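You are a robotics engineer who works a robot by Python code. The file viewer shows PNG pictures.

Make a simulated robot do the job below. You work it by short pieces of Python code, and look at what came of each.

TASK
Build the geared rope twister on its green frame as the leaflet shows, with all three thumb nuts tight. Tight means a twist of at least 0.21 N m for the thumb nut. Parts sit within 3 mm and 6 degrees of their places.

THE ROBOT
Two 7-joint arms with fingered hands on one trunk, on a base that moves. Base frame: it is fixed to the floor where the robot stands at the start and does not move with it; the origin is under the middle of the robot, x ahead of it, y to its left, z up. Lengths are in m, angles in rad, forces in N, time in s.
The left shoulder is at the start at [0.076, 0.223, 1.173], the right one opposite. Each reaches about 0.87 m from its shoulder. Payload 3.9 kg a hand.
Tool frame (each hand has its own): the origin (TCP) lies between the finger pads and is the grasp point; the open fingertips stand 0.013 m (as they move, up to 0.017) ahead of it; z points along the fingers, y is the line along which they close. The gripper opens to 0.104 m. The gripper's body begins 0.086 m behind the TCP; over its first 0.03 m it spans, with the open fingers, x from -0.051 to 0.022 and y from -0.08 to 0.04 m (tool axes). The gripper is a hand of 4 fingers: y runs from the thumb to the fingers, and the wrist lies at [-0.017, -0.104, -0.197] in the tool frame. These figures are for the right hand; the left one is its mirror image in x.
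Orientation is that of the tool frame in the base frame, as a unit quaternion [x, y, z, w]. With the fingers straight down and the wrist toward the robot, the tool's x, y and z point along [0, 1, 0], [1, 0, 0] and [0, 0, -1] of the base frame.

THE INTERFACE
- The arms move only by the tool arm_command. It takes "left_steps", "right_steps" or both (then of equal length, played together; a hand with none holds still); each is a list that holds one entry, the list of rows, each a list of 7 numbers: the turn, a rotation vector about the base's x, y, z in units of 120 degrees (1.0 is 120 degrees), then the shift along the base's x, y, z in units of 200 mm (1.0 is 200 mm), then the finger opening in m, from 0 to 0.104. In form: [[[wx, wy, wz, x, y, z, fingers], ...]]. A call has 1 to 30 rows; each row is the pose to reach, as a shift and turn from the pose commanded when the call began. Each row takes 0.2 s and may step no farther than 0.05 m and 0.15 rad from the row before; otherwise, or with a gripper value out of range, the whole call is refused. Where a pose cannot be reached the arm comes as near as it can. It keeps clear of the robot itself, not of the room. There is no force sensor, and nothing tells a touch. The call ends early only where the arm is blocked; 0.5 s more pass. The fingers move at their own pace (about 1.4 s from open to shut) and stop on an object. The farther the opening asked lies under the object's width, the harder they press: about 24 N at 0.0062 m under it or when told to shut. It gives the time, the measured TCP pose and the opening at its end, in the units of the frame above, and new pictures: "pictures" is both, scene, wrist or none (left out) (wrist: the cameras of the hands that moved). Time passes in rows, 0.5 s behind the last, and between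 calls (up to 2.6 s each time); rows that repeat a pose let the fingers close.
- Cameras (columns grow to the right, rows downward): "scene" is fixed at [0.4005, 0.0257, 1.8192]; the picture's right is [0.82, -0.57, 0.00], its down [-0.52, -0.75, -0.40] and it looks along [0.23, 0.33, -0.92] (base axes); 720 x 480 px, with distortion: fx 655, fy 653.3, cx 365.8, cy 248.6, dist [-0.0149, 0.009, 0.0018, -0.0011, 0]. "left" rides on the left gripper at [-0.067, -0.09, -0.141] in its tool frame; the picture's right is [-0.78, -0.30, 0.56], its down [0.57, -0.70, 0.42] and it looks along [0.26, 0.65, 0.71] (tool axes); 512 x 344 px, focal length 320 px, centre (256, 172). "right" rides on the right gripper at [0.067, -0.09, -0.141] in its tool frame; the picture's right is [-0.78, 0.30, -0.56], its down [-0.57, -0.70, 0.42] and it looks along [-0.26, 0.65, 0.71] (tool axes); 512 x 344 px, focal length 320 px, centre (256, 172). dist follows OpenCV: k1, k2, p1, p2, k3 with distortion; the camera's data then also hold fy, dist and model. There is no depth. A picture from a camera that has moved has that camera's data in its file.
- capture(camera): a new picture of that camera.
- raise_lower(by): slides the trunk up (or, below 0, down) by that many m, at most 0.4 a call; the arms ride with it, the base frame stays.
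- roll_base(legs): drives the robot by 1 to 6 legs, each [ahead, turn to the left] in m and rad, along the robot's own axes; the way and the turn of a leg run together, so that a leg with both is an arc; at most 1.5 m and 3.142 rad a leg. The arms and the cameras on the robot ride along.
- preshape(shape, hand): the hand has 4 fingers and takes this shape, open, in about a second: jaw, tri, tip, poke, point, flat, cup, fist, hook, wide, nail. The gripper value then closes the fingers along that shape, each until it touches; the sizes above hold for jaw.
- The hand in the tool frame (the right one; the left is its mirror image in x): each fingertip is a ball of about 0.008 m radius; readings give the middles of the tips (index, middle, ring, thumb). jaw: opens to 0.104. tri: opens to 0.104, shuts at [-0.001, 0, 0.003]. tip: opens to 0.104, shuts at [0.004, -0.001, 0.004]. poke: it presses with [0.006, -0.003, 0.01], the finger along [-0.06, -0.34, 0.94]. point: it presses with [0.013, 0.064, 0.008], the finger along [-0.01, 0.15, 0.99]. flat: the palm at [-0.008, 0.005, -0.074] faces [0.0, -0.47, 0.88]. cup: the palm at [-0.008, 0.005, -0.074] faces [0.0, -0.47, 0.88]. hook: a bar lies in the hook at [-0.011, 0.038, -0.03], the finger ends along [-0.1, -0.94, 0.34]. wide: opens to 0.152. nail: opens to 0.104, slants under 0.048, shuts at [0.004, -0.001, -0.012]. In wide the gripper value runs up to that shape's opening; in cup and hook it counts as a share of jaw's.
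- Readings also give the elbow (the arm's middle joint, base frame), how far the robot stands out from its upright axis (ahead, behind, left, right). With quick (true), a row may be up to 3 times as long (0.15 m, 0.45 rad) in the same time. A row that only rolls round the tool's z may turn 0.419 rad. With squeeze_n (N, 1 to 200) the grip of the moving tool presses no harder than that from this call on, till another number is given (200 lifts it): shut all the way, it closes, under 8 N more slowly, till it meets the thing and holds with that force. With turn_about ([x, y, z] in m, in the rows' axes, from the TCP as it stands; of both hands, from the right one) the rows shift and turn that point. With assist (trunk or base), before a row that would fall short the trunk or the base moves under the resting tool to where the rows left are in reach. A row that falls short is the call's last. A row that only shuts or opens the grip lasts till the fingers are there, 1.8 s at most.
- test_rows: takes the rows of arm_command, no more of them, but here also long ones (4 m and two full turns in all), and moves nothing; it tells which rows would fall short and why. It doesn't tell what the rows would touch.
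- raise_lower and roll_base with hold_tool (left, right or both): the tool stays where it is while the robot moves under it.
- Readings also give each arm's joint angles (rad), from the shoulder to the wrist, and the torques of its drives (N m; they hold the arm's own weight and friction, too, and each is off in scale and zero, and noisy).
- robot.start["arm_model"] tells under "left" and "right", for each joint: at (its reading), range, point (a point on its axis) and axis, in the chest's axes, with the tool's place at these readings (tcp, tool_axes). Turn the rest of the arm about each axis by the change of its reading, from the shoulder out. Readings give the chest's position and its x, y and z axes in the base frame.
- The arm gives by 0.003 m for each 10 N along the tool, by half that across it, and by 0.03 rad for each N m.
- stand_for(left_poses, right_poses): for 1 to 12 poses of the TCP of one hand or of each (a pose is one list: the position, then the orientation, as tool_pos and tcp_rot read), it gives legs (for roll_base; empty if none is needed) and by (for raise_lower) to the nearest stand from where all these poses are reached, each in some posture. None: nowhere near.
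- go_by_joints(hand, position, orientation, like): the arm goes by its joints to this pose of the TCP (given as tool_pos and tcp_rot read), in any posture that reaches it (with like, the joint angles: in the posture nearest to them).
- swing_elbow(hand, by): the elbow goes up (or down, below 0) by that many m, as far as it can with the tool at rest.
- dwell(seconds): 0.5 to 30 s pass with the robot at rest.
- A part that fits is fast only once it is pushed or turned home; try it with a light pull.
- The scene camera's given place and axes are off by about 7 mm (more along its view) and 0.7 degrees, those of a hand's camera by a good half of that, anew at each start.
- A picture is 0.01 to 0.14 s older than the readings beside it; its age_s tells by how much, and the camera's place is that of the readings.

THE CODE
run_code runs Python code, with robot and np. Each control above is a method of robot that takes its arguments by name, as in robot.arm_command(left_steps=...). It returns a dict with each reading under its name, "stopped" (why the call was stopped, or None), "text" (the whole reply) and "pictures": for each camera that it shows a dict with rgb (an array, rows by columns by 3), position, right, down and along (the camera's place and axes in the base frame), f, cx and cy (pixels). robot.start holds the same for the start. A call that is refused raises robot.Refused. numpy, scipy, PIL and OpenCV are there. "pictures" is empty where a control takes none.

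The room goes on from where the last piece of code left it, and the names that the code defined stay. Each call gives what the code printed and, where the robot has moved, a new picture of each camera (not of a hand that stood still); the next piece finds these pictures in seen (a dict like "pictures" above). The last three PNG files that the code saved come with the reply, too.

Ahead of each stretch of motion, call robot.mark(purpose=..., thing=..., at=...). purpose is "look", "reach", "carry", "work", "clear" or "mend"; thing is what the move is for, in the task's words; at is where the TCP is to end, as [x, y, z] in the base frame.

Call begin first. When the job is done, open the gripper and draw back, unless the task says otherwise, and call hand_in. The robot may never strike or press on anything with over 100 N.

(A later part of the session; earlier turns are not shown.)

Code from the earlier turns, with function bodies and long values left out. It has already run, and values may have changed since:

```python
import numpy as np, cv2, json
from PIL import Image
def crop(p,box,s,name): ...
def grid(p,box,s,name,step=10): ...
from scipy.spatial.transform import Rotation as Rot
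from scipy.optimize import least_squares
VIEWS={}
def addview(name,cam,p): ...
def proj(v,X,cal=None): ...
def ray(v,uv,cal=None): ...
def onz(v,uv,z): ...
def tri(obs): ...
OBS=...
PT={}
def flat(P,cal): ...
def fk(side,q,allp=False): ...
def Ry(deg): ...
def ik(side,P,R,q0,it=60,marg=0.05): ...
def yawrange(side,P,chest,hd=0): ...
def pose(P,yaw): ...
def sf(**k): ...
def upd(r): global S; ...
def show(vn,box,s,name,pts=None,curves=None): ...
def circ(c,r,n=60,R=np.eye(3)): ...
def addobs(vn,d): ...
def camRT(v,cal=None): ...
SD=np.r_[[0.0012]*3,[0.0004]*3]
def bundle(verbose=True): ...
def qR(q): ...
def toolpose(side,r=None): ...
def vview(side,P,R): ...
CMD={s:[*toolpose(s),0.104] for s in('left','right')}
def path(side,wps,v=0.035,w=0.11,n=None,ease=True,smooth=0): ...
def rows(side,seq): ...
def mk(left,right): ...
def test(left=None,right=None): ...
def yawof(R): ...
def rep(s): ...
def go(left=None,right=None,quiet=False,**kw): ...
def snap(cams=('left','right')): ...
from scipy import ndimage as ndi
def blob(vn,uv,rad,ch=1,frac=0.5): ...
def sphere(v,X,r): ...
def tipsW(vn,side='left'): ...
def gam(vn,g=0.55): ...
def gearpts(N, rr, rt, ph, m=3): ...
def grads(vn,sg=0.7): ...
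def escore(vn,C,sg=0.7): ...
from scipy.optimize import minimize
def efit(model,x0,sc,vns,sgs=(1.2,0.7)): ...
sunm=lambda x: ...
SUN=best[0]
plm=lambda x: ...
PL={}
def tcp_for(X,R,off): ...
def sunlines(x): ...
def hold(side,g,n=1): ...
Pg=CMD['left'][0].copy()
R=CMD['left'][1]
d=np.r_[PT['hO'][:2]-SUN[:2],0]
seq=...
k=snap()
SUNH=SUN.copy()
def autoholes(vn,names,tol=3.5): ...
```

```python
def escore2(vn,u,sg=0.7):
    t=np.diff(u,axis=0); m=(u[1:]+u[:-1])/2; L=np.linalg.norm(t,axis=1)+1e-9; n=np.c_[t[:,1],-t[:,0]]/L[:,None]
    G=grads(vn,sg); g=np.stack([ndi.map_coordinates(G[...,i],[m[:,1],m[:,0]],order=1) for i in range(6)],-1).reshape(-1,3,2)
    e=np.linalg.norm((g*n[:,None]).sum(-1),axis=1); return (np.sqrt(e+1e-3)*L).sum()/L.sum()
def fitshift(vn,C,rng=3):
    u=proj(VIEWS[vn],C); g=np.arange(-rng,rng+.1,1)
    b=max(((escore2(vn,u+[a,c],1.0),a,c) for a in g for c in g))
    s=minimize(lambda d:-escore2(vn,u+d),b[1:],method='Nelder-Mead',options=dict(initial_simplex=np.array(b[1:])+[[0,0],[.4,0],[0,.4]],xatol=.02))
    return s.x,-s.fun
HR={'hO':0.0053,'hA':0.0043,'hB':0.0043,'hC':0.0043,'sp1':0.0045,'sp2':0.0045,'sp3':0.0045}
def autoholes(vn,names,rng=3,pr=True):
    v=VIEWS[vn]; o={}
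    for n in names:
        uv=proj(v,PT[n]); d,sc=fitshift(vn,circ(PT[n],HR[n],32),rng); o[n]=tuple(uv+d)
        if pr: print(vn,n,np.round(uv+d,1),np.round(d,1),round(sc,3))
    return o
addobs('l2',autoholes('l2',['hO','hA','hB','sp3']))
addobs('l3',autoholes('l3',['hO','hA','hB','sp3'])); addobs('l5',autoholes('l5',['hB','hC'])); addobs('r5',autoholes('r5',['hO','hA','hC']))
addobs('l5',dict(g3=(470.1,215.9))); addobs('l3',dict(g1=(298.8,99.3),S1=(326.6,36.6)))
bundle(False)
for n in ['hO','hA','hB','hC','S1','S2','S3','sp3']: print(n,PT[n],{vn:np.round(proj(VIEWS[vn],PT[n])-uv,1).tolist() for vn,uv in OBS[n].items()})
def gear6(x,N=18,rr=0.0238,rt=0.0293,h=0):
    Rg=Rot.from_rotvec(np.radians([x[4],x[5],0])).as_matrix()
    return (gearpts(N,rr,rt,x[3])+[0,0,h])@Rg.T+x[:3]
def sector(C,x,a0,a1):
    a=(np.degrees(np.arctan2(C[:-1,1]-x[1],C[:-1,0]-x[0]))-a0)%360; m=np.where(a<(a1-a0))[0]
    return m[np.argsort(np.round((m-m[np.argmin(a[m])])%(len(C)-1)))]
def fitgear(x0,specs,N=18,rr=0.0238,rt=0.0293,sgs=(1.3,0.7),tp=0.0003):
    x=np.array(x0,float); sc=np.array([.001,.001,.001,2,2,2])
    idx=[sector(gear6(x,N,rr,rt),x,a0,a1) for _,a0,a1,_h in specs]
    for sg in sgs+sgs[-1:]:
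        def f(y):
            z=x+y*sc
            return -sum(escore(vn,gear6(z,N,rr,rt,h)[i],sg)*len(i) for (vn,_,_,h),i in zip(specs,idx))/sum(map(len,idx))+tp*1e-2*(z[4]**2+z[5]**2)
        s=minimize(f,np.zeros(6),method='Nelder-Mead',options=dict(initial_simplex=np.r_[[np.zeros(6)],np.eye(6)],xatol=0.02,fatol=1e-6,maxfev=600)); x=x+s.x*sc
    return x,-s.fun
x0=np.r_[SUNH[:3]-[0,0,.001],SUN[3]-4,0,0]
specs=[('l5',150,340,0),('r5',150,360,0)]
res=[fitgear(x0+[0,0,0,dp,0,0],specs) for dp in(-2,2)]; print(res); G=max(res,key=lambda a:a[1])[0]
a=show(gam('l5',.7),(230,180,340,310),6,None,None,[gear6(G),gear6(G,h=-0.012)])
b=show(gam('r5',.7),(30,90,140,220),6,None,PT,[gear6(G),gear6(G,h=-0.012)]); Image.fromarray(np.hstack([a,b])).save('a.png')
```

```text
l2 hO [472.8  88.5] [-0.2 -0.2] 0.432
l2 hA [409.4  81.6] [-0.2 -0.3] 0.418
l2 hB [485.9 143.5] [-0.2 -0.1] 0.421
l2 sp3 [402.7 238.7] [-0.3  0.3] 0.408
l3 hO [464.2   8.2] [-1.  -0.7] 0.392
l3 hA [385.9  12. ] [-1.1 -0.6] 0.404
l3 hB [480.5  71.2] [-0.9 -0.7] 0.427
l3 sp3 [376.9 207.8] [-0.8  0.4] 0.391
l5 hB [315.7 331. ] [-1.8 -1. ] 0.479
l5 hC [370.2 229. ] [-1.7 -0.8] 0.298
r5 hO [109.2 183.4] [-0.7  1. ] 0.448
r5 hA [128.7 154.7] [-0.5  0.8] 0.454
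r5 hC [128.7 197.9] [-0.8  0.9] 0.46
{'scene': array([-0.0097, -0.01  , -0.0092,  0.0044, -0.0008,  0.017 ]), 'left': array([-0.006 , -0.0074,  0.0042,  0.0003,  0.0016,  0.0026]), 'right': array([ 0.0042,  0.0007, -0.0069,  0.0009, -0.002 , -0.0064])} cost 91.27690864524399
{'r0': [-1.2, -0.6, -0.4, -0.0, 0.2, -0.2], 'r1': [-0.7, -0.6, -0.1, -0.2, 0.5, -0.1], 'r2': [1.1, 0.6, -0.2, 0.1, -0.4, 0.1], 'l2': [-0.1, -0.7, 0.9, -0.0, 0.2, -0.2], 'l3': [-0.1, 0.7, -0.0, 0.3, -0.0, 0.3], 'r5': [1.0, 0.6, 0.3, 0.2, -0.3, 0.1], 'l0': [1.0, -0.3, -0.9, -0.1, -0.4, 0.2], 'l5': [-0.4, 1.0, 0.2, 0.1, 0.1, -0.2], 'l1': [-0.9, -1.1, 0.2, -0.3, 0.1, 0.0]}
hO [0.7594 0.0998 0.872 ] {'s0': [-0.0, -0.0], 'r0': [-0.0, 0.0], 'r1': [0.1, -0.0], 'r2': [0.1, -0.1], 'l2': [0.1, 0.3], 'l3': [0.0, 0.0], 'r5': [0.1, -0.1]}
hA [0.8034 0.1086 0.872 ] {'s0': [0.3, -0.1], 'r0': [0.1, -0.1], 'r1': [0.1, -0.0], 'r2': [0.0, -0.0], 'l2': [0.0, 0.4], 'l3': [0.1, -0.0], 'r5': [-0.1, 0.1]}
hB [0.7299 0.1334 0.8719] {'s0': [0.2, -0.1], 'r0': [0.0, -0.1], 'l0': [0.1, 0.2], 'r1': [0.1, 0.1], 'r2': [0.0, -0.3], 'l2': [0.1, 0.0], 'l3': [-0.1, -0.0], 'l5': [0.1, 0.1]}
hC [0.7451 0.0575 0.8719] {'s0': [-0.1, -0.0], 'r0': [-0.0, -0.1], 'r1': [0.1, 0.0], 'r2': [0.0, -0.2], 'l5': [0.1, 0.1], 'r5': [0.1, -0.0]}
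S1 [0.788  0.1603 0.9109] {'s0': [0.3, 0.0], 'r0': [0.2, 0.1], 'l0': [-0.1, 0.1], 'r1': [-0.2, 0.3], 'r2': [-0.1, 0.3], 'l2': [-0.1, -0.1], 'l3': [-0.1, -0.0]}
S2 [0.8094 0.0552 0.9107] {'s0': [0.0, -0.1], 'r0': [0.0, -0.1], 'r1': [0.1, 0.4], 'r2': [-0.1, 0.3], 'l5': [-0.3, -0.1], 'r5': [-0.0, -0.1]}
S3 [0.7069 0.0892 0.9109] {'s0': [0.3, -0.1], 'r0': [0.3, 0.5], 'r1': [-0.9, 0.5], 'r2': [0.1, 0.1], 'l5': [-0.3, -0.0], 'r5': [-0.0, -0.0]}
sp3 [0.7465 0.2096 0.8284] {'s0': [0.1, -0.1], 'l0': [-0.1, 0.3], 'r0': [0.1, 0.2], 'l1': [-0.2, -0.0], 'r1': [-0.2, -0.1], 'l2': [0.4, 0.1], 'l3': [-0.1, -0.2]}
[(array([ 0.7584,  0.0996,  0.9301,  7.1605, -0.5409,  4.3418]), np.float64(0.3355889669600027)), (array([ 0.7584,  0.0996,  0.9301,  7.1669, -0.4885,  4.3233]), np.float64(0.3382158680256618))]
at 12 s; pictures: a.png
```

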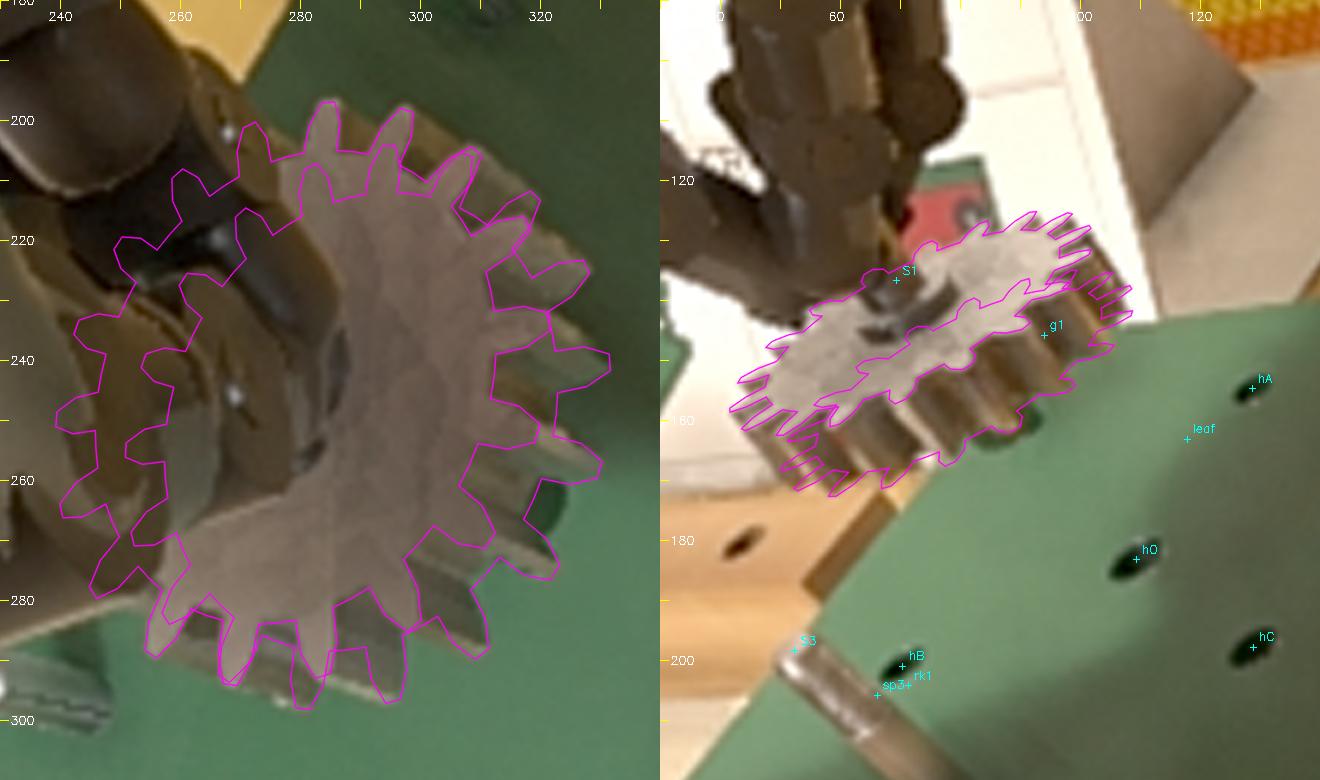

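```python
def corr(G,target,dyaw=0):
    """new commanded pose that takes a part at pose G (xyz,phase,tiltx,tilty) upright to target"""
    Rd=Rot.from_euler('z',dyaw,degrees=True).as_matrix()@Rot.from_rotvec(-np.radians([G[4],G[5],0])).as_matrix()
    P,R,_=CMD['left']; return np.array(target)+Rd@(P-G[:3]),Rd@R
def register(vn,names,pr=True):
    """small pose correction of one view from the frame's holes"""
    v=VIEWS[vn]; o=autoholes(vn,names,pr=pr); X=np.array([PT[n] for n in o]); U=np.array(list(o.values()))
    def f(d): v['d']=d; return np.r_[((proj(v,X)-U)/0.2).ravel(),d/SD]
    v['d']=least_squares(f,np.zeros(6),x_scale=0.001,loss='soft_l1').x
    if pr: print(vn,'d',np.round(v['d']*1000,1))
P,R=corr(G,[*PT['hO'][:2],0.903],11.2-G[3])
robot.mark(purpose='carry',thing='large gear',at=P.tolist())
go(path('left',[(P,R,0.0)],n=4)); k=snap()
register('l%d'%k,['hC','hB']); register('r%d'%k,['hA','hC'])
x0=np.r_[PT['hO'][:2],0.903,11.2,0,0]
G,sc=fitgear(x0,[('l%d'%k,150,340,0),('r%d'%k,150,360,0)]); print(G,sc,(G[:2]-PT['hO'][:2])*1000)
def two(k,curves,X,pts=None,w=55,s=6,name='a.png',g=.7):
    ims=[]
    for c in 'lr':
        u=proj(VIEWS[c+str(k)],X).astype(int); ims.append(show(gam(c+str(k),g),(u[0]-w,u[1]-w,u[0]+w,u[1]+w),s,None,pts,curves))
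    Image.fromarray(np.hstack(ims)).save(name)
FR=lambda:{n:PT[n] for n in['hO','hA','hB','hC','S1','S2','S3']}
two(k,[gear6(G),gear6(G,h=-0.012)],G[:3],FR())
```

```text
left P [0.7566 0.0982 0.9266] err mm [ 0.7 -0.3 -0. ] rot err deg [ 0.21  0.29 -0.12] yaw -16.2 gap 0.0002
  q [0.539, 0.689, -0.661, 2.079, 0.443, -1.407, 0.714] tq [15.26, 3.16, 11.16, 3.85, -1.19, 1.16, -0.02]
  tips [[-0.0069, -0.0007, 0.0028], [0.0113, 0.0094, 0.0038], [0.0304, -0.0045, -0.0635], [0.0001, -0.0057, 0.0017]]
views 6
l6 hC [362.7 221.4] [-1.3 -1.6] 0.297
l6 hB [294.  330.3] [-0.8 -2.1] 0.448
l6 d [-0.9  0.7  0.3  0.3  0.6 -0.7]
r6 hA [128.3 154.9] [-0.5  0.7] 0.454
r6 hC [128.4 198. ] [-0.6  0.7] 0.456
r6 d [ 1.1  0.7  0.2  0.2 -0.3  0.1]
[ 0.7594  0.0996  0.9026  9.7252 -0.6342  0.0271] 0.3922426470465536 [ 0.037 -0.165]
at 13 s; pictures: scene, left, a.png
```

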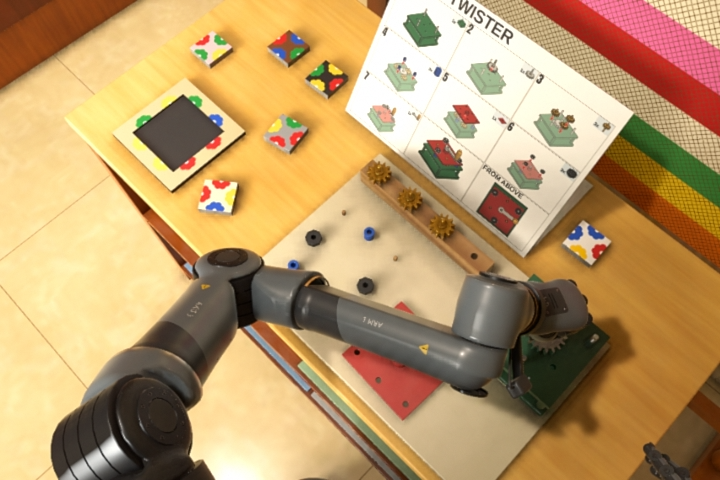

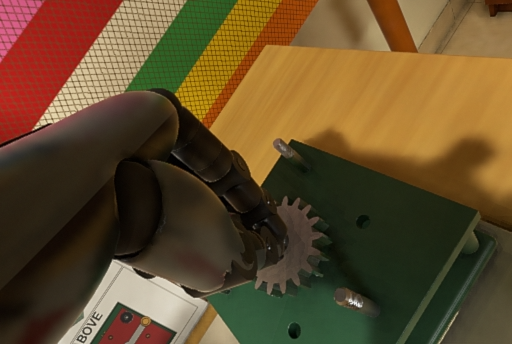

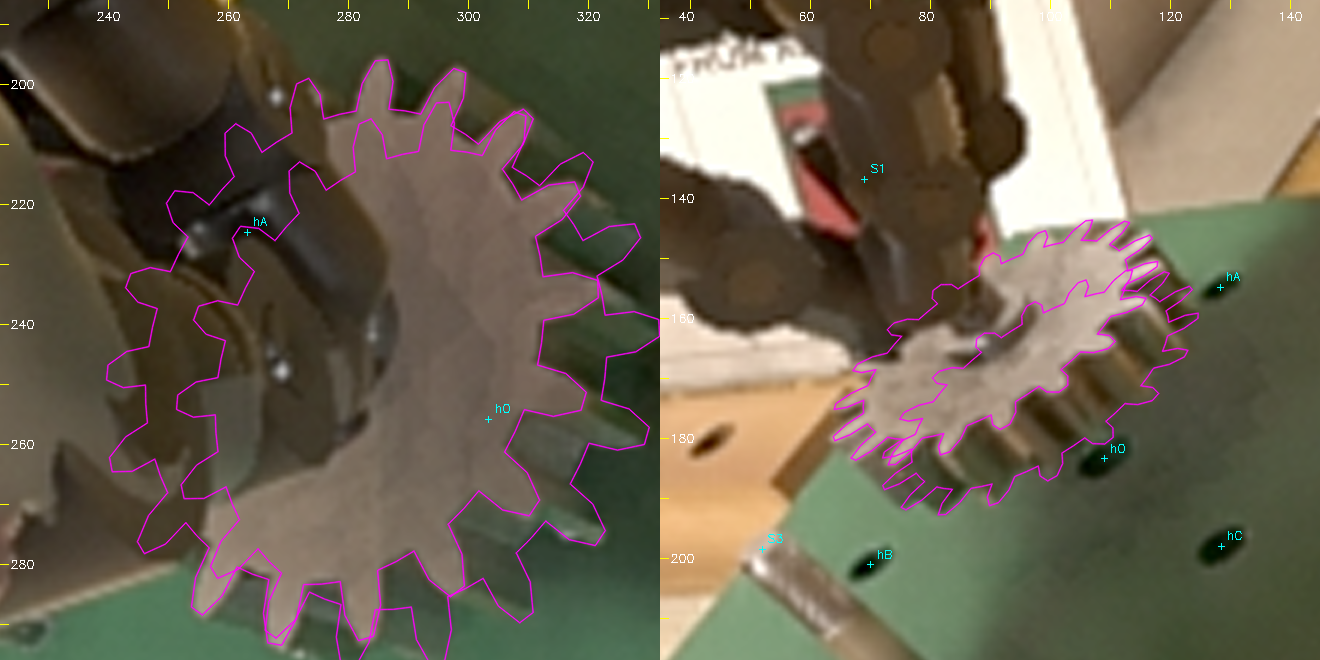

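```python
P,R=corr(G,[*PT['hO'][:2],0.8845],11.2-G[3])
robot.mark(purpose='carry',thing='large gear',at=P.tolist())
go(path('left',[(P,R,0.0)],n=5)); k=snap()
register('l%d'%k,['hC','hB']); register('r%d'%k,['hA','hC'])
x0=np.r_[PT['hO'][:2],0.886,11.2,0,0]
G,sc=fitgear(x0,[('l%d'%k,150,340,0),('r%d'%k,150,360,0)]); print(G,sc,(G[:2]-PT['hO'][:2])*1000)
two(k,[gear6(G)],G[:3],FR())
```

```text
left P [0.7566 0.0982 0.9078] err mm [ 0.7 -0.1 -0.7] rot err deg [-0.09  0.17 -0.12] yaw -14.7 gap 0.0002
  q [0.517, 0.677, -0.689, 2.054, 0.389, -1.384, 0.738] tq [14.82, 2.74, 10.7, 3.96, -1.23, 0.98, -0.03]
  tips [[-0.0069, -0.0007, 0.0028], [0.0113, 0.0094, 0.0038], [0.0304, -0.0045, -0.0635], [0.0001, -0.0057, 0.0017]]
views 7
l7 hC [352.4 212. ] [-1.3 -1. ] 0.288
l7 hB [276.9 326.7] [-1.1 -0.7] 0.458
l7 d [-0.3  0.8  0.6  0.5  0.4  0. ]
r7 hA [128.6 154.7] [-0.3  0.6] 0.494
r7 hC [128.7 198. ] [-0.4  0.9] 0.421
r7 d [ 0.9  0.4  0.2  0.1 -0.4  0.1]
[ 0.7598  0.1002  0.885  11.6022  0.236  -0.2064] 0.41683574453923583 [0.4622 0.3864]
at 14 s; pictures: scene, left, a.png
```

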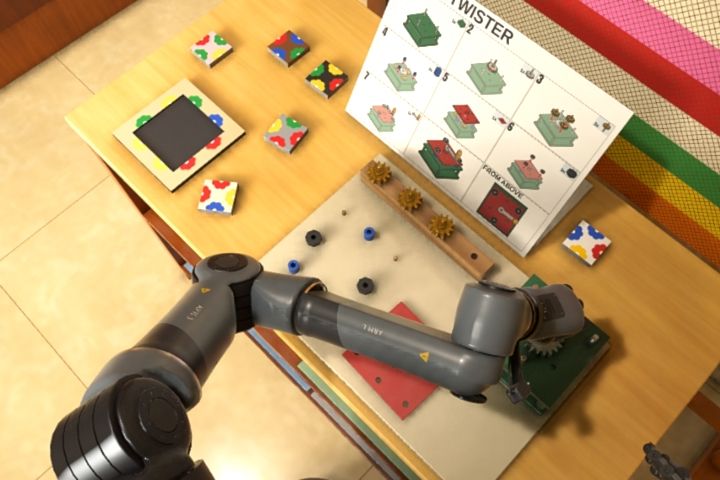

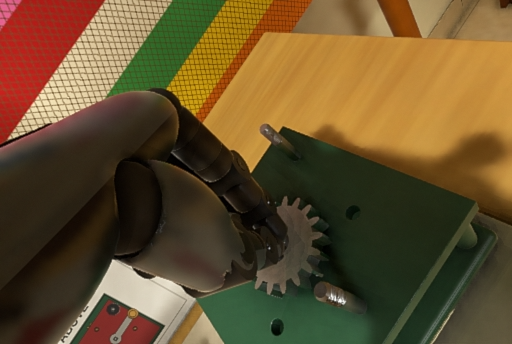

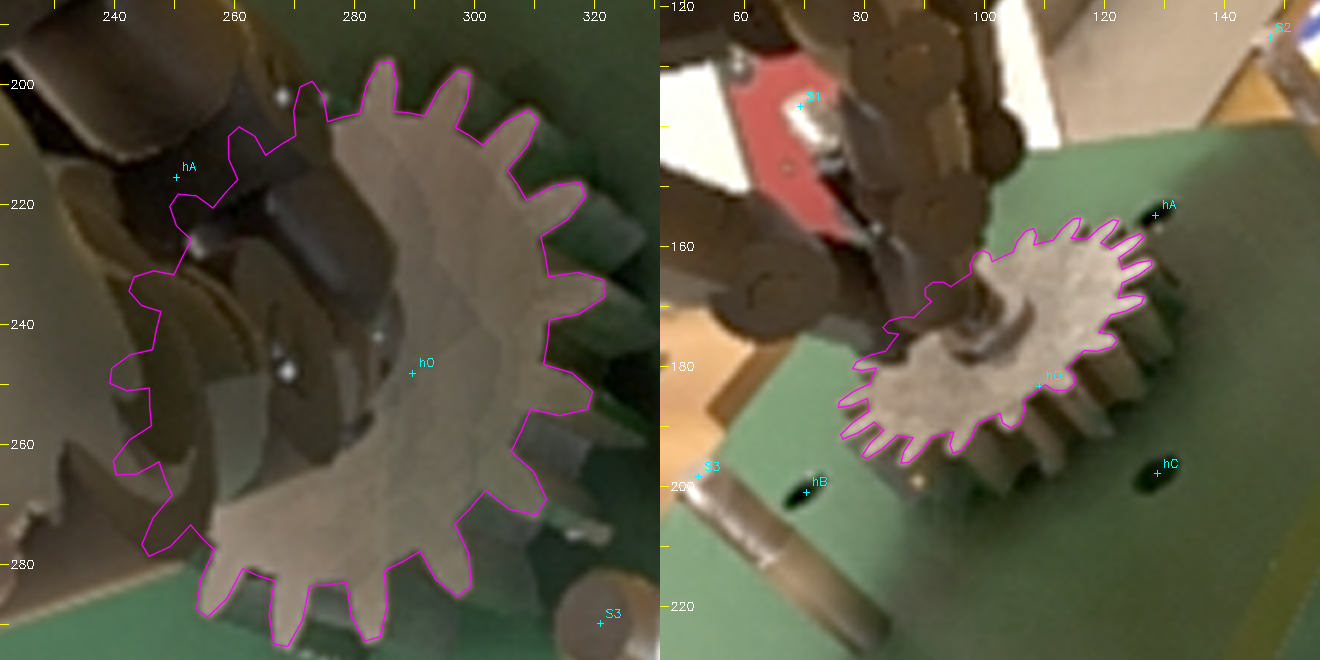

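```python
def toolgrid(vn,lv,x=0):
    P,R=toolpose('left',VIEWS[lv]['S']); cs=[]
    for y in np.arange(-0.08,0.061,0.02): cs.append(P+np.array([[x,y,0.02],[x,y,-0.08]])@R.T)
    for z in np.arange(-0.08,0.021,0.02): cs.append(P+np.array([[x,-0.08,z],[x,0.06,z]])@R.T)
    return cs,{'TCP':P,'y-40':P+R@[x,-.04,0],'z-40':P+R@[x,0,-.04]}
cs,pp=toolgrid('r7','l7',-0.003)
show(gam('r7',.5),(0,40,150,220),6,'a.png',pp,cs+[sphere(VIEWS['r7'],X,0.008) for X in tipsW('l7')]);
grid(VIEWS[gam('r0',.8)],(10,5,55,50),14,'b.png');
```

```text
at 14 s; pictures: a.png, b.png
```

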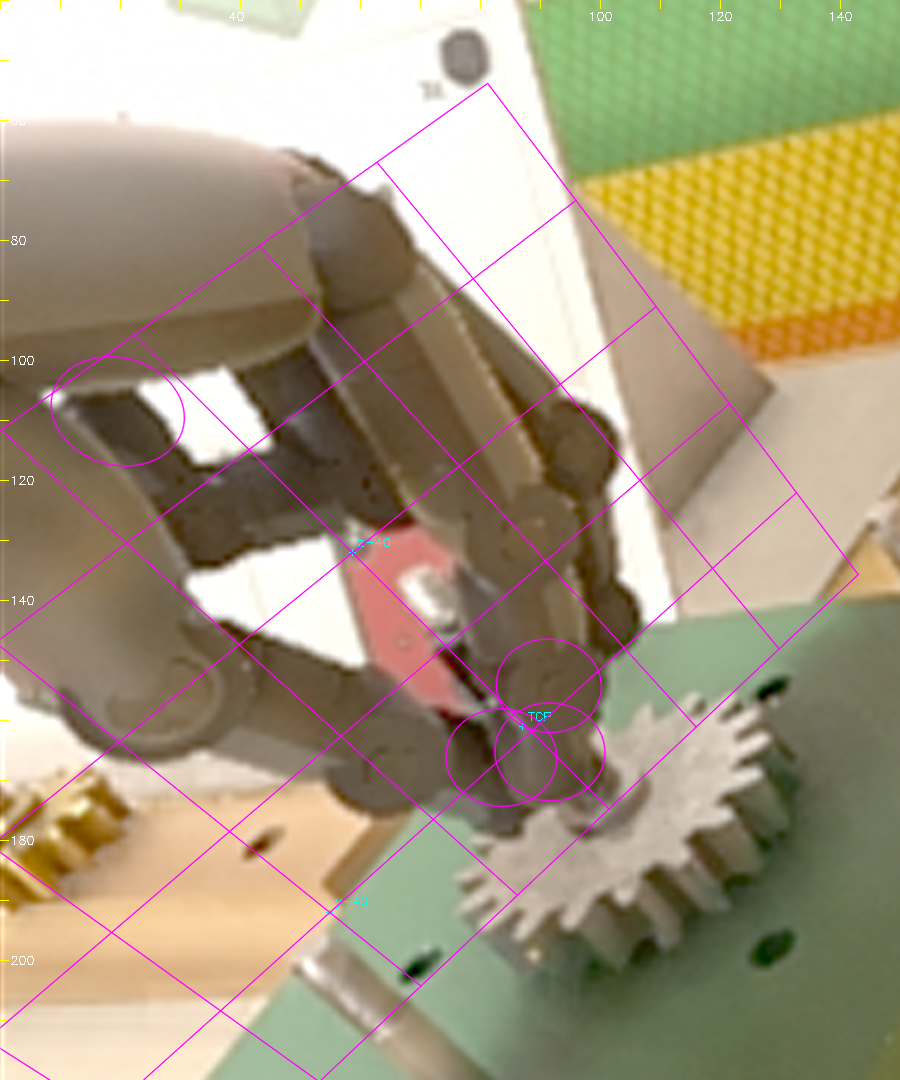

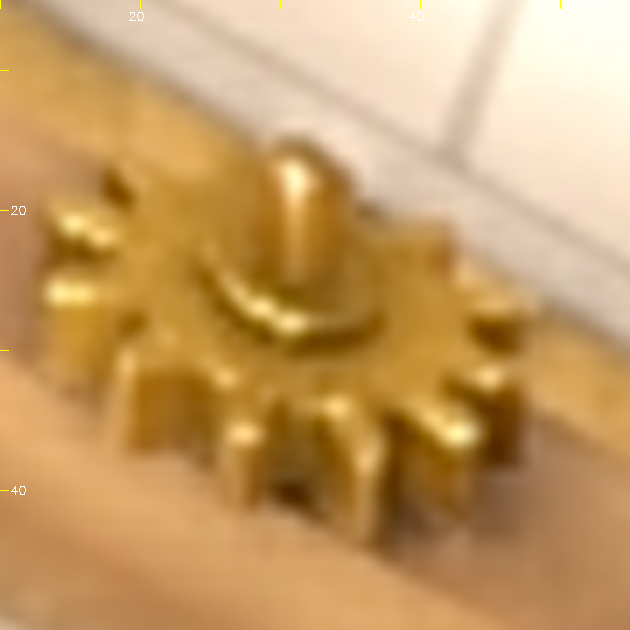

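```python
P0_=CMD['left'][0].copy(); R=CMD['left'][1]
robot.mark(purpose='clear',thing='large gear',at=(P0_+[0,0,0.06]).tolist())
go(hold('left',0.028),quiet=True)
Ph=np.array([PL[0][0],PL[0][1],0.955])
robot.mark(purpose='reach',thing='first small gear',at=Ph.tolist())
go(path('left',[(P0_+[0,0,0.05],R,0.028),(P0_+[0,0.04,0.07],None,0.06),(Ph+[0,-0.04,0.015],Ry(-35),0.09),(Ph,Ry(-35),0.104)],smooth=1),quiet=True)
r=upd(robot.preshape(shape='tip',hand='left')); rep('left'); k=snap(('left','right','scene'))
def plcurves(x): return [gear6(np.r_[x[:4],0,0] if len(x)==4 else x,12,0.0148,0.0205)]
show(gam('l%d'%k,.8),(200,130,420,344),5,'a.png',PT,plcurves(PL[0])+plcurves(PL[1]));
```

```text
left P [0.7543 0.3319 0.9556] err mm [ 0.5 -0.   0.6] rot err deg [ 0.15 -0.05 -0.08] yaw -35.1 gap 0.0984
  q [0.3, 1.031, -0.063, 1.911, 1.255, -1.319, -0.164] tq [13.31, 11.43, 11.78, 2.45, -0.55, 0.96, -0.02]
  tips [[-0.0124, 0.0581, 0.0028], [0.011, -0.0028, -0.0405], [0.0298, -0.0071, -0.0543], [0.0005, -0.0596, 0.0009]]
views 8
at 19 s; pictures: scene, left, a.png
```

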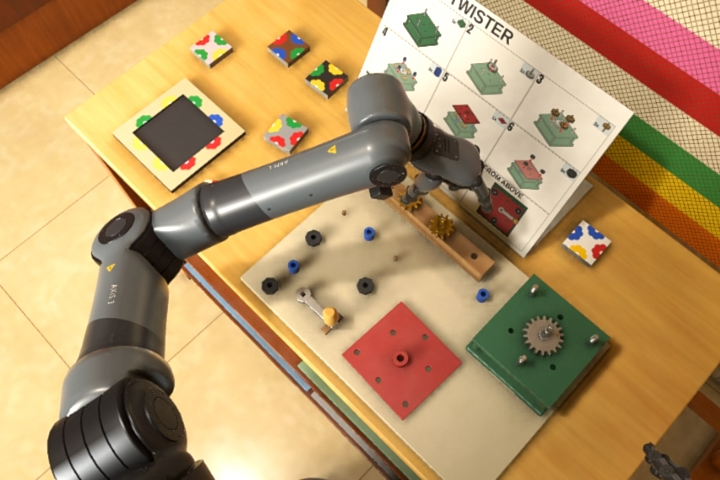

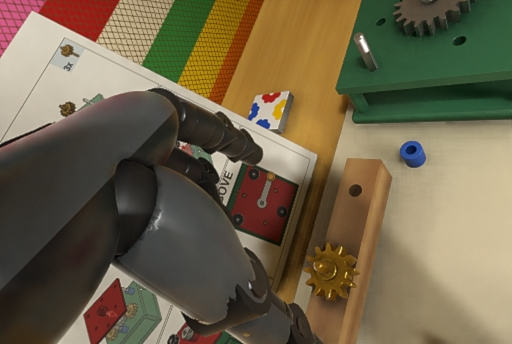

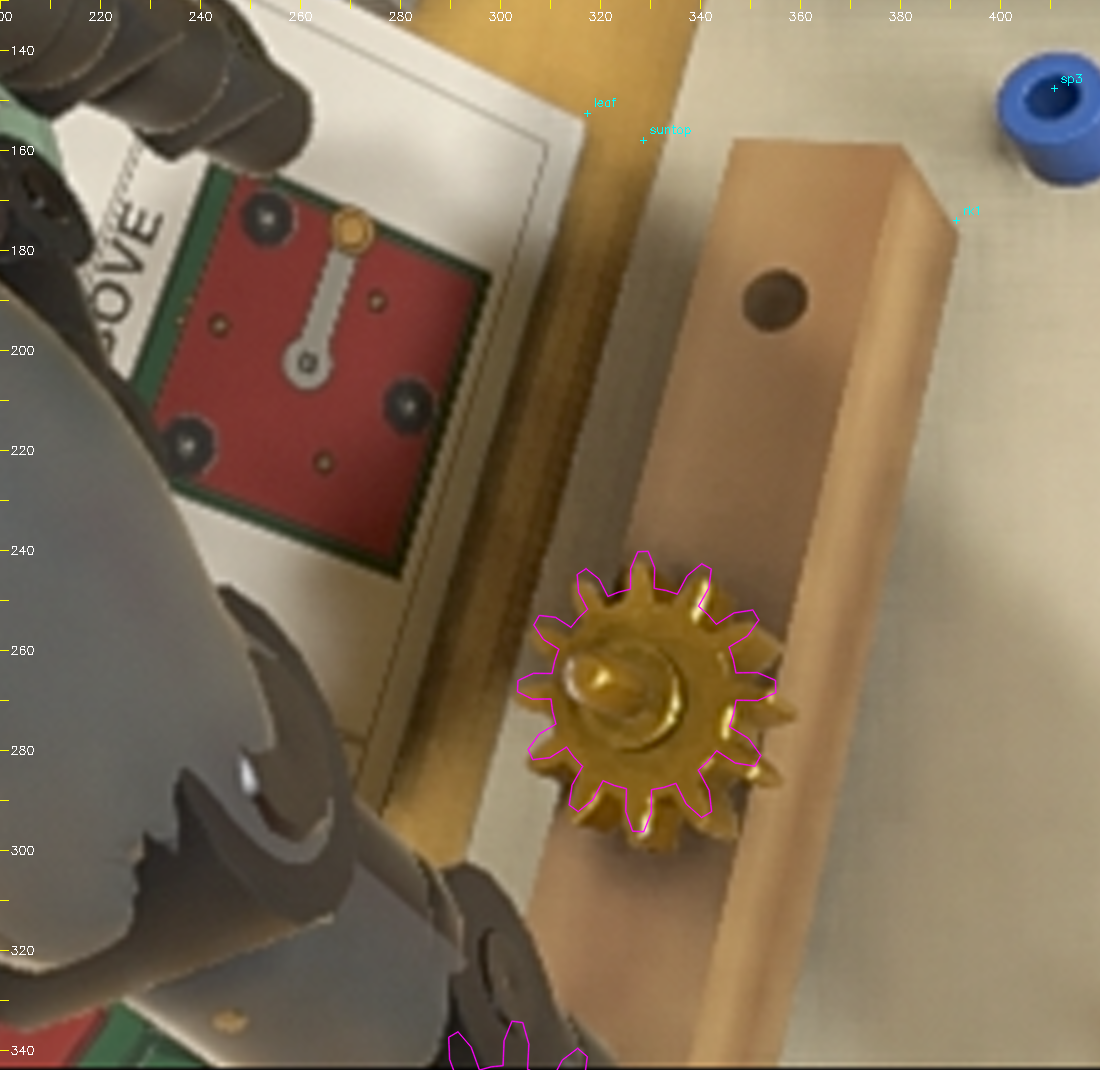

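```python
addobs('l8',autoholes('l8',['hB','sp3'])); addobs('l8',dict(leaf=(317.2,154.3),rk1=(391.8,176.2)))
addobs('l6',autoholes('l6',['hC','hB'])); addobs('l7',autoholes('l7',['hC','hB']))
def gearobs(vn,x,N=12,rr=0.0148,rt=0.0205):
    d,sc=fitshift(vn,gear6(np.r_[x[:4],0,0],N,rr,rt)); print(vn,np.round(d,1),round(sc,3)); return tuple(proj(VIEWS[vn],x[:3])+d)
for vn in ['l1','s0','l8','r0','l0']: addobs(vn,dict(p1=gearobs(vn,PL[0])))
for vn in ['l1','s0','l2','r0','r2','l0']: addobs(vn,dict(sun0=gearobs(vn,SUN,18,.0238,.0293)))
bundle(False)
for n in ['hO','hA','hB','hC','S1','S2','S3','sp3','p1','sun0']: print(n,PT[n],{vn:np.round(proj(VIEWS[vn],PT[n])-uv,1).tolist() for vn,uv in OBS[n].items() if abs(proj(VIEWS[vn],PT[n])-uv).max()>.4})
PL[0][:3]=PT['p1']
register('r8',['hA','hC'])
Gs,sc=fitgear(np.r_[PT['hO'][:2],0.885,11.2,0,0],[('r8',0,359,0),('s8',0,359,0)]); print(Gs,sc)
c=PT['p1']
show(gam('l8',.8),(295,235,365,305),10,'a.png',None,[circ(c+[0,0,h],r) for h,r in((0.002,.008),(0.013,.004),(0.017,.0025))]);
```

```text
l8 hB [459.4  40.4] [-0.1  1.9] 0.432
l8 sp3 [410.5 149.5] [-0.3  1.9] 0.449
l6 hC [362.7 221.4] [-0.1  0. ] 0.297
l6 hB [294.  330.3] [ 0.  -0.1] 0.45
l7 hC [352.4 212. ] [-0.1 -0.2] 0.288
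l7 hB [276.9 326.7] [0.1 0.1] 0.458
l1 [0.1 0. ] 0.26
s0 [-0.3  0.2] 0.273
l8 [-0.2  2.4] 0.298
r0 [-0.   0.1] 0.348
l0 [-0.   0.2] 0.291
l1 [ 0.2 -0.1] 0.237
s0 [-0.3  0.2] 0.253
l2 [-0.4  0.1] 0.286
r0 [0.  0.1] 0.301
r2 [ 0.2 -0.3] 0.31
l0 [-0.2  0. ] 0.245
{'scene': array([-0.0093, -0.0095, -0.0101,  0.0046, -0.0019,  0.0161]), 'left': array([-0.0053, -0.0083,  0.0029, -0.0009,  0.0015,  0.0033]), 'right': array([ 0.0045,  0.0009, -0.008 ,  0.0012, -0.0037, -0.0061])} cost 101.7447092395383
{'r0': [-1.1, -0.6, -0.3, -0.0, 0.2, -0.3], 'r1': [-0.4, -0.5, 0.1, -0.2, 0.4, -0.2], 'r2': [0.9, 0.5, -0.5, 0.1, -0.4, 0.2], 'l2': [-0.4, -1.1, 0.6, -0.2, 0.3, -0.2], 'l3': [-0.2, 0.3, 0.0, 0.1, 0.0, 0.4], 'r5': [0.9, 0.6, 0.3, 0.2, -0.3, 0.1], 'l0': [0.8, 0.1, -0.6, -0.0, -0.4, 0.1], 'l5': [-0.1, 0.5, 0.2, -0.1, 0.0, -0.2], 'l8': [1.3, -0.3, -0.3, -0.0, -0.5, 0.1], 'l6': [-0.9, 0.5, 0.0, 0.2, 0.4, -0.3], 'l7': [0.0, 0.6, 0.1, 0.3, 0.1, 0.1], 'l1': [-0.8, -1.1, 0.3, -0.3, 0.2, 0.0]}
hO [0.7612 0.1005 0.8723] {}
hA [0.8053 0.1093 0.8723] {}
hB [0.7316 0.1341 0.8722] {}
hC [0.747  0.0581 0.8722] {}
S1 [0.7897 0.1611 0.9113] {}
S2 [0.8113 0.0559 0.9112] {}
S3 [0.7086 0.0899 0.9113] {'r0': [0.3, 0.5], 'r1': [-0.9, 0.6]}
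sp3 [0.7484 0.2104 0.8284] {}
p1 [0.7554 0.333  0.8594] {}
sun0 [0.7694 0.2648 0.8604] {}
r8 hA [128.8 154.7] [-0.3  0.5] 0.47
r8 hC [129. 198.] [-0.4  0.9] 0.503
r8 d [ 0.8  0.5  0.2  0.1 -0.4  0.1]
[ 0.7615  0.1009  0.8855  7.4962  0.6747 -0.3448] 0.3907405353573937
at 19 s; pictures: a.png
```

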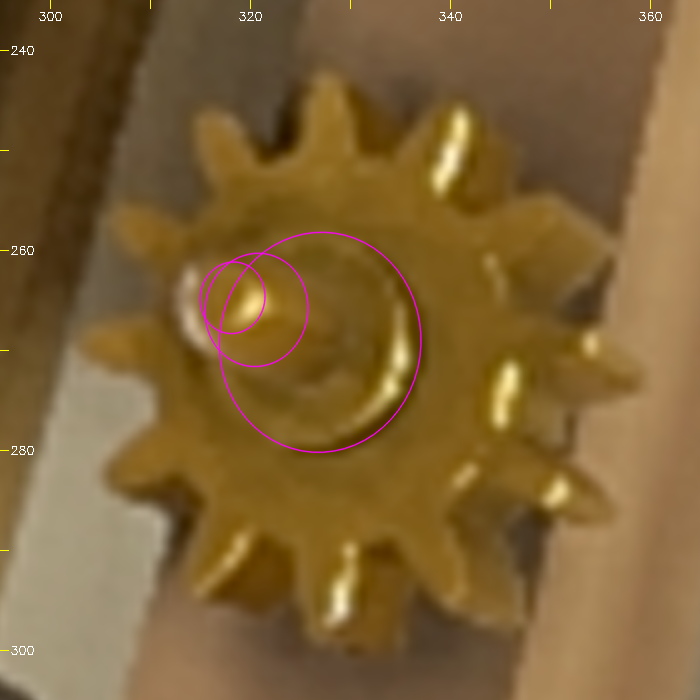

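```python
R=Ry(-35); P=tcp_for([*PT['p1'][:2],0.878],R,[-0.004,-0.0005,0])
robot.mark(purpose='reach',thing='first small gear',at=P.tolist())
go(path('left',[(P+[0,0,0.03],R,0.022),(P,R,0.022)],v=0.015)); k=snap()
c=PT['p1']; pin=lambda c:[circ(c+[0,0,h],r) for h,r in((0.002,.008),(0.01,.004),(0.018,.0025))]
show(gam('l%d'%k,.6),(210,170,330,290),8,'a.png',None,plcurves(PL[0])+pin(c)+[sphere(VIEWS['l%d'%k],X,0.008) for X in tipsW('l%d'%k)[[0,3]]]);
P,R=toolpose('left'); print('pin in tool',R.T@(c-P))
```

```text
left P [0.7587 0.3358 0.8775] err mm [ 0.6 -0.2 -0.5] rot err deg [ 0.15 -0.05 -0.08] yaw -35.1 gap 0.0237
  q [0.236, 0.96, -0.143, 1.831, 1.175, -1.189, -0.25] tq [12.52, 12.02, 11.68, 3.33, -0.56, 0.93, -0.02]
  tips [[-0.008, 0.0159, 0.004], [0.0108, -0.0033, -0.0463], [0.0298, -0.0071, -0.0543], [0.0, -0.0205, 0.0032]]
views 9
pin in tool [-0.0042 -0.0011  0.0181]
at 22 s; pictures: scene, left, a.png
```

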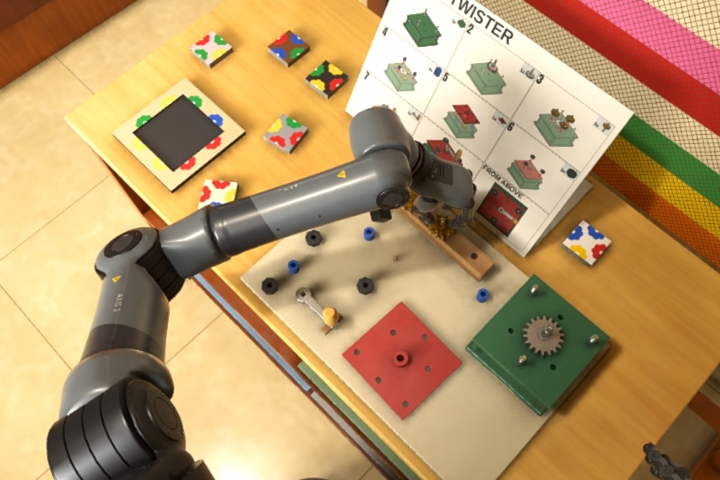

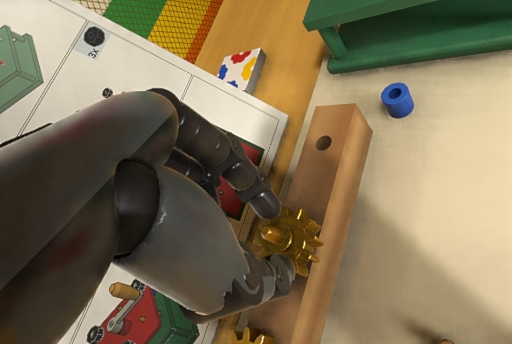

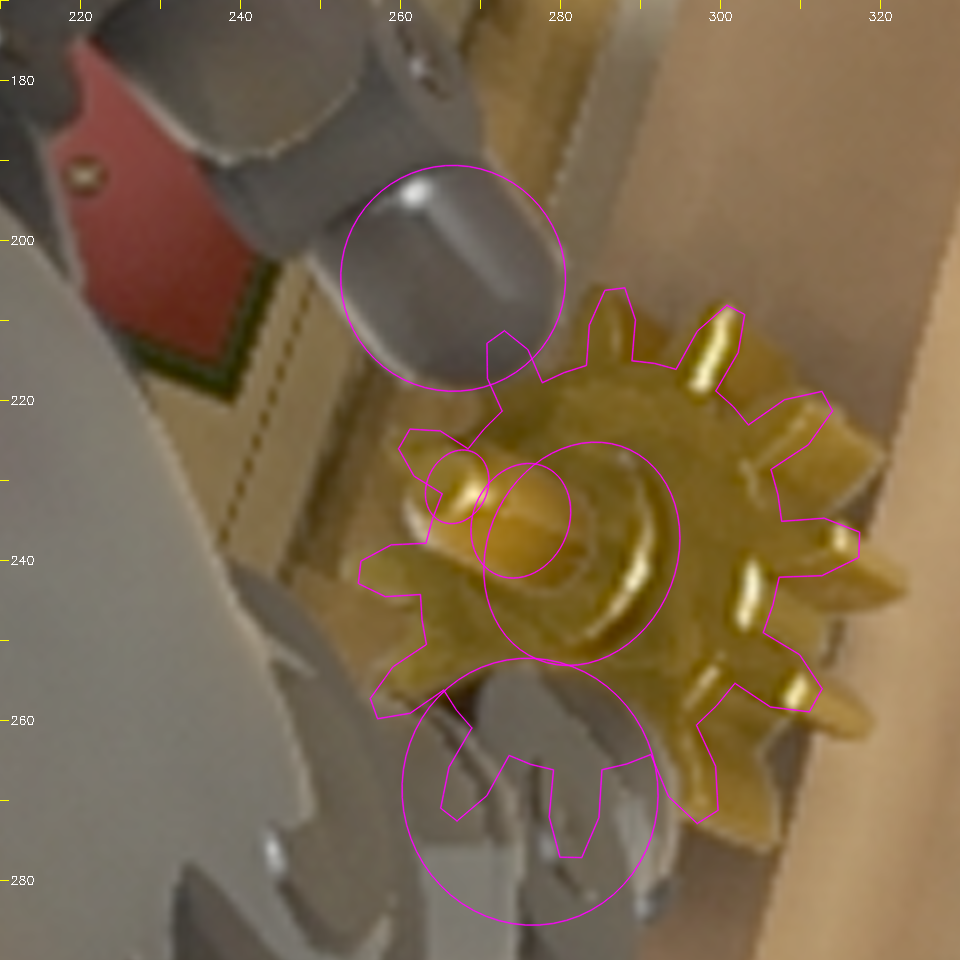

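```python
go(hold('left',0.0),squeeze_n=10)
Pg=CMD['left'][0].copy(); R=CMD['left'][1]
robot.mark(purpose='carry',thing='first small gear',at=(Pg+[0,0,0.018]).tolist())
go([(Pg+[0,0,h],R,0.0) for h in (0.003,0.009,0.018)]); k=snap()
x=PL[0].copy(); x[2]+=0.018
show(gam('l%d'%k,.6),(210,170,330,290),8,'a.png',None,plcurves(x)+[sphere(VIEWS['l%d'%k],X,0.008) for X in tipsW('l%d'%k)[[0,3]]]);
```

```text
left P [0.7588 0.3355 0.8779] err mm [ 0.7 -0.5 -0.1] rot err deg [ 0.15 -0.05 -0.08] yaw -35.1 gap 0.0021
  q [0.236, 0.962, -0.143, 1.833, 1.175, -1.189, -0.25] tq [12.32, 11.41, 11.52, 3.1, -0.71, 0.86, -0.09]
  tips [[-0.0067, 0.0062, 0.0041], [0.0111, -0.0033, -0.0484], [0.0301, -0.0067, -0.056], [0.0009, -0.0116, 0.0028]]
left P [0.759  0.3358 0.8962] err mm [ 0.9 -0.2  0.2] rot err deg [ 0.11 -0.2  -0.08] yaw -35.1 gap 0.0015
  q [0.248, 0.977, -0.124, 1.85, 1.192, -1.218, -0.232] tq [14.01, 11.99, 12.17, 2.91, -0.56, 0.89, -0.03]
  tips [[-0.0069, 0.0048, 0.004], [0.0112, -0.0032, -0.0552], [0.0297, -0.0061, -0.0642], [0.0009, -0.0116, 0.0028]]
views 10
at 24 s; pictures: scene, left, a.png
```

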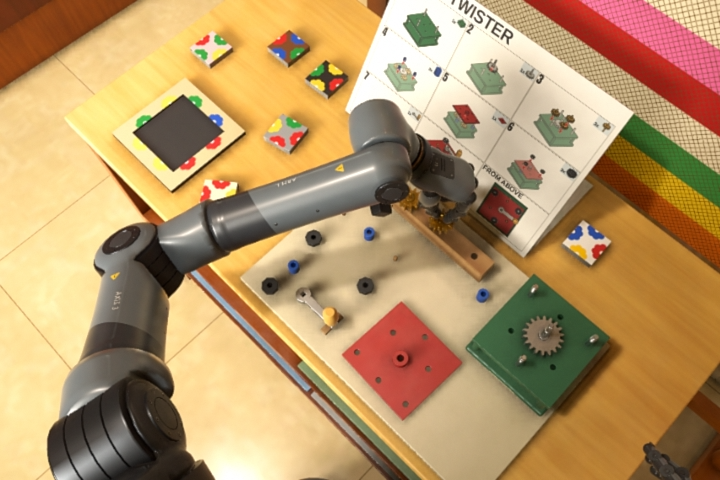

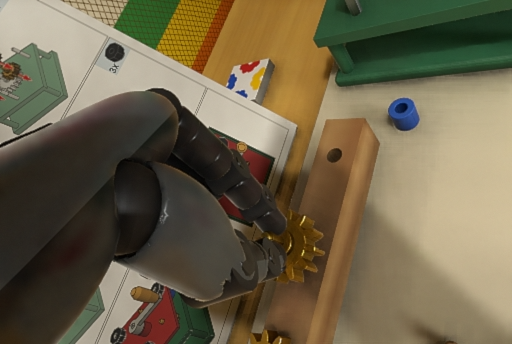

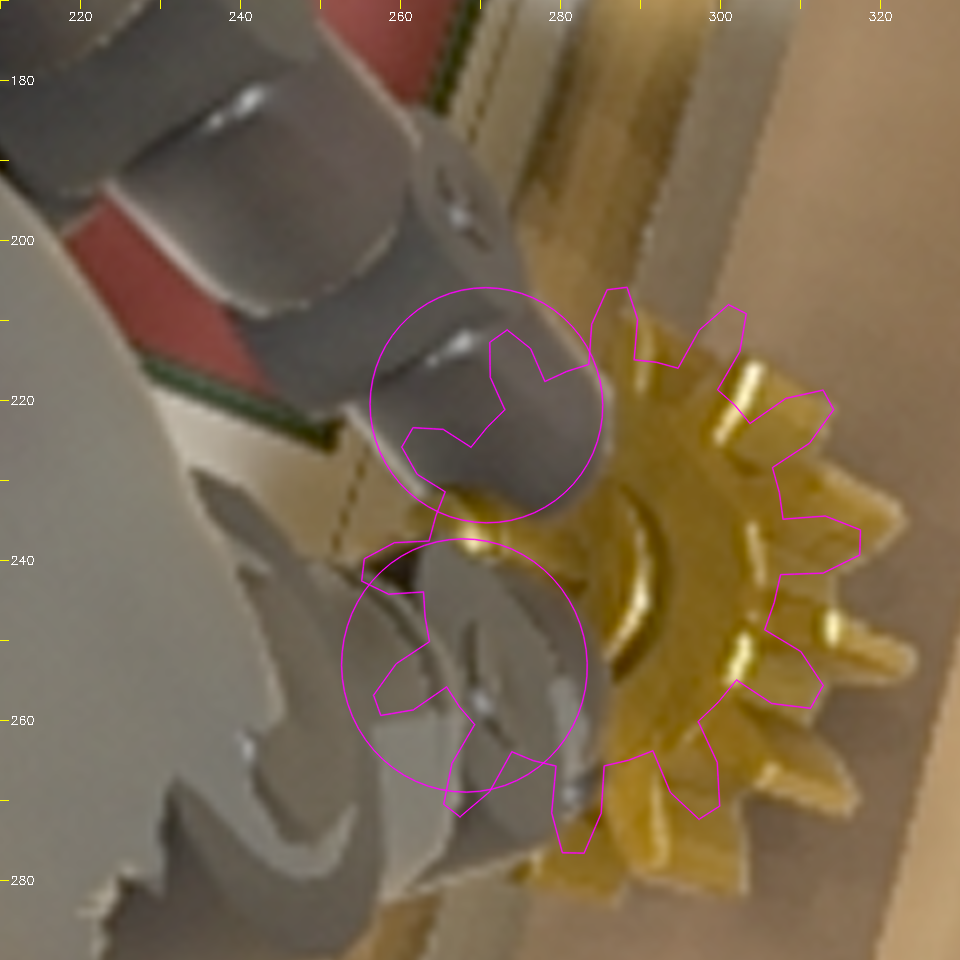

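```python
d=np.r_[PT['hA'][:2]-PT['p1'][:2],0]
robot.mark(purpose='carry',thing='first small gear',at=(Pg+d+[0,0,0.078]).tolist())
seq=[(Pg+[0,0,h],R,0.0) for h in (0.026,0.038,0.054,0.075)]+[(Pg+d*f+[0,0,h],R,0.0) for f,h in((0.04,0.096),(0.15,0.11),(0.3,0.116),(0.46,0.118),(0.62,0.118),(0.77,0.118),(0.89,0.115),(0.97,0.106),(1,0.093),(1,0.083),(1,0.078))]
go(seq); k=snap()
register('r%d'%k,['hA','hC']); 
x=PL[0].copy(); x[:3]+=d+[0,0,0.078]
two(k,plcurves(x)+[np.array([x[:3],x[:3]-[0,0,0.05]])],x[:3]-[0,0,.02],FR(),w=60,s=5.5)
```

```text
left P [0.8088 0.1128 0.9545] err mm [ 0.8  0.5 -1.5] rot err deg [ 0.15 -0.05 -0.08] yaw -35.1 gap 0.0004
  q [0.724, 0.723, -0.559, 1.834, 0.902, -1.323, 0.251] tq [18.68, 5.01, 11.86, 3.12, -0.84, 1.13, -0.05]
  tips [[-0.0072, 0.0067, 0.0038], [0.0114, -0.002, -0.0583], [0.0293, -0.0048, -0.0638], [-0.0011, -0.0122, 0.0031]]
views 11
r11 hA [128.2 154.9] [-0.7  0.7] 0.459
r11 hC [128.7 198. ] [-0.5  0.8] 0.493
r11 d [ 0.9  1.   0.5  0.2 -0.4  0.1]
at 27 s; pictures: scene, left, a.png
```

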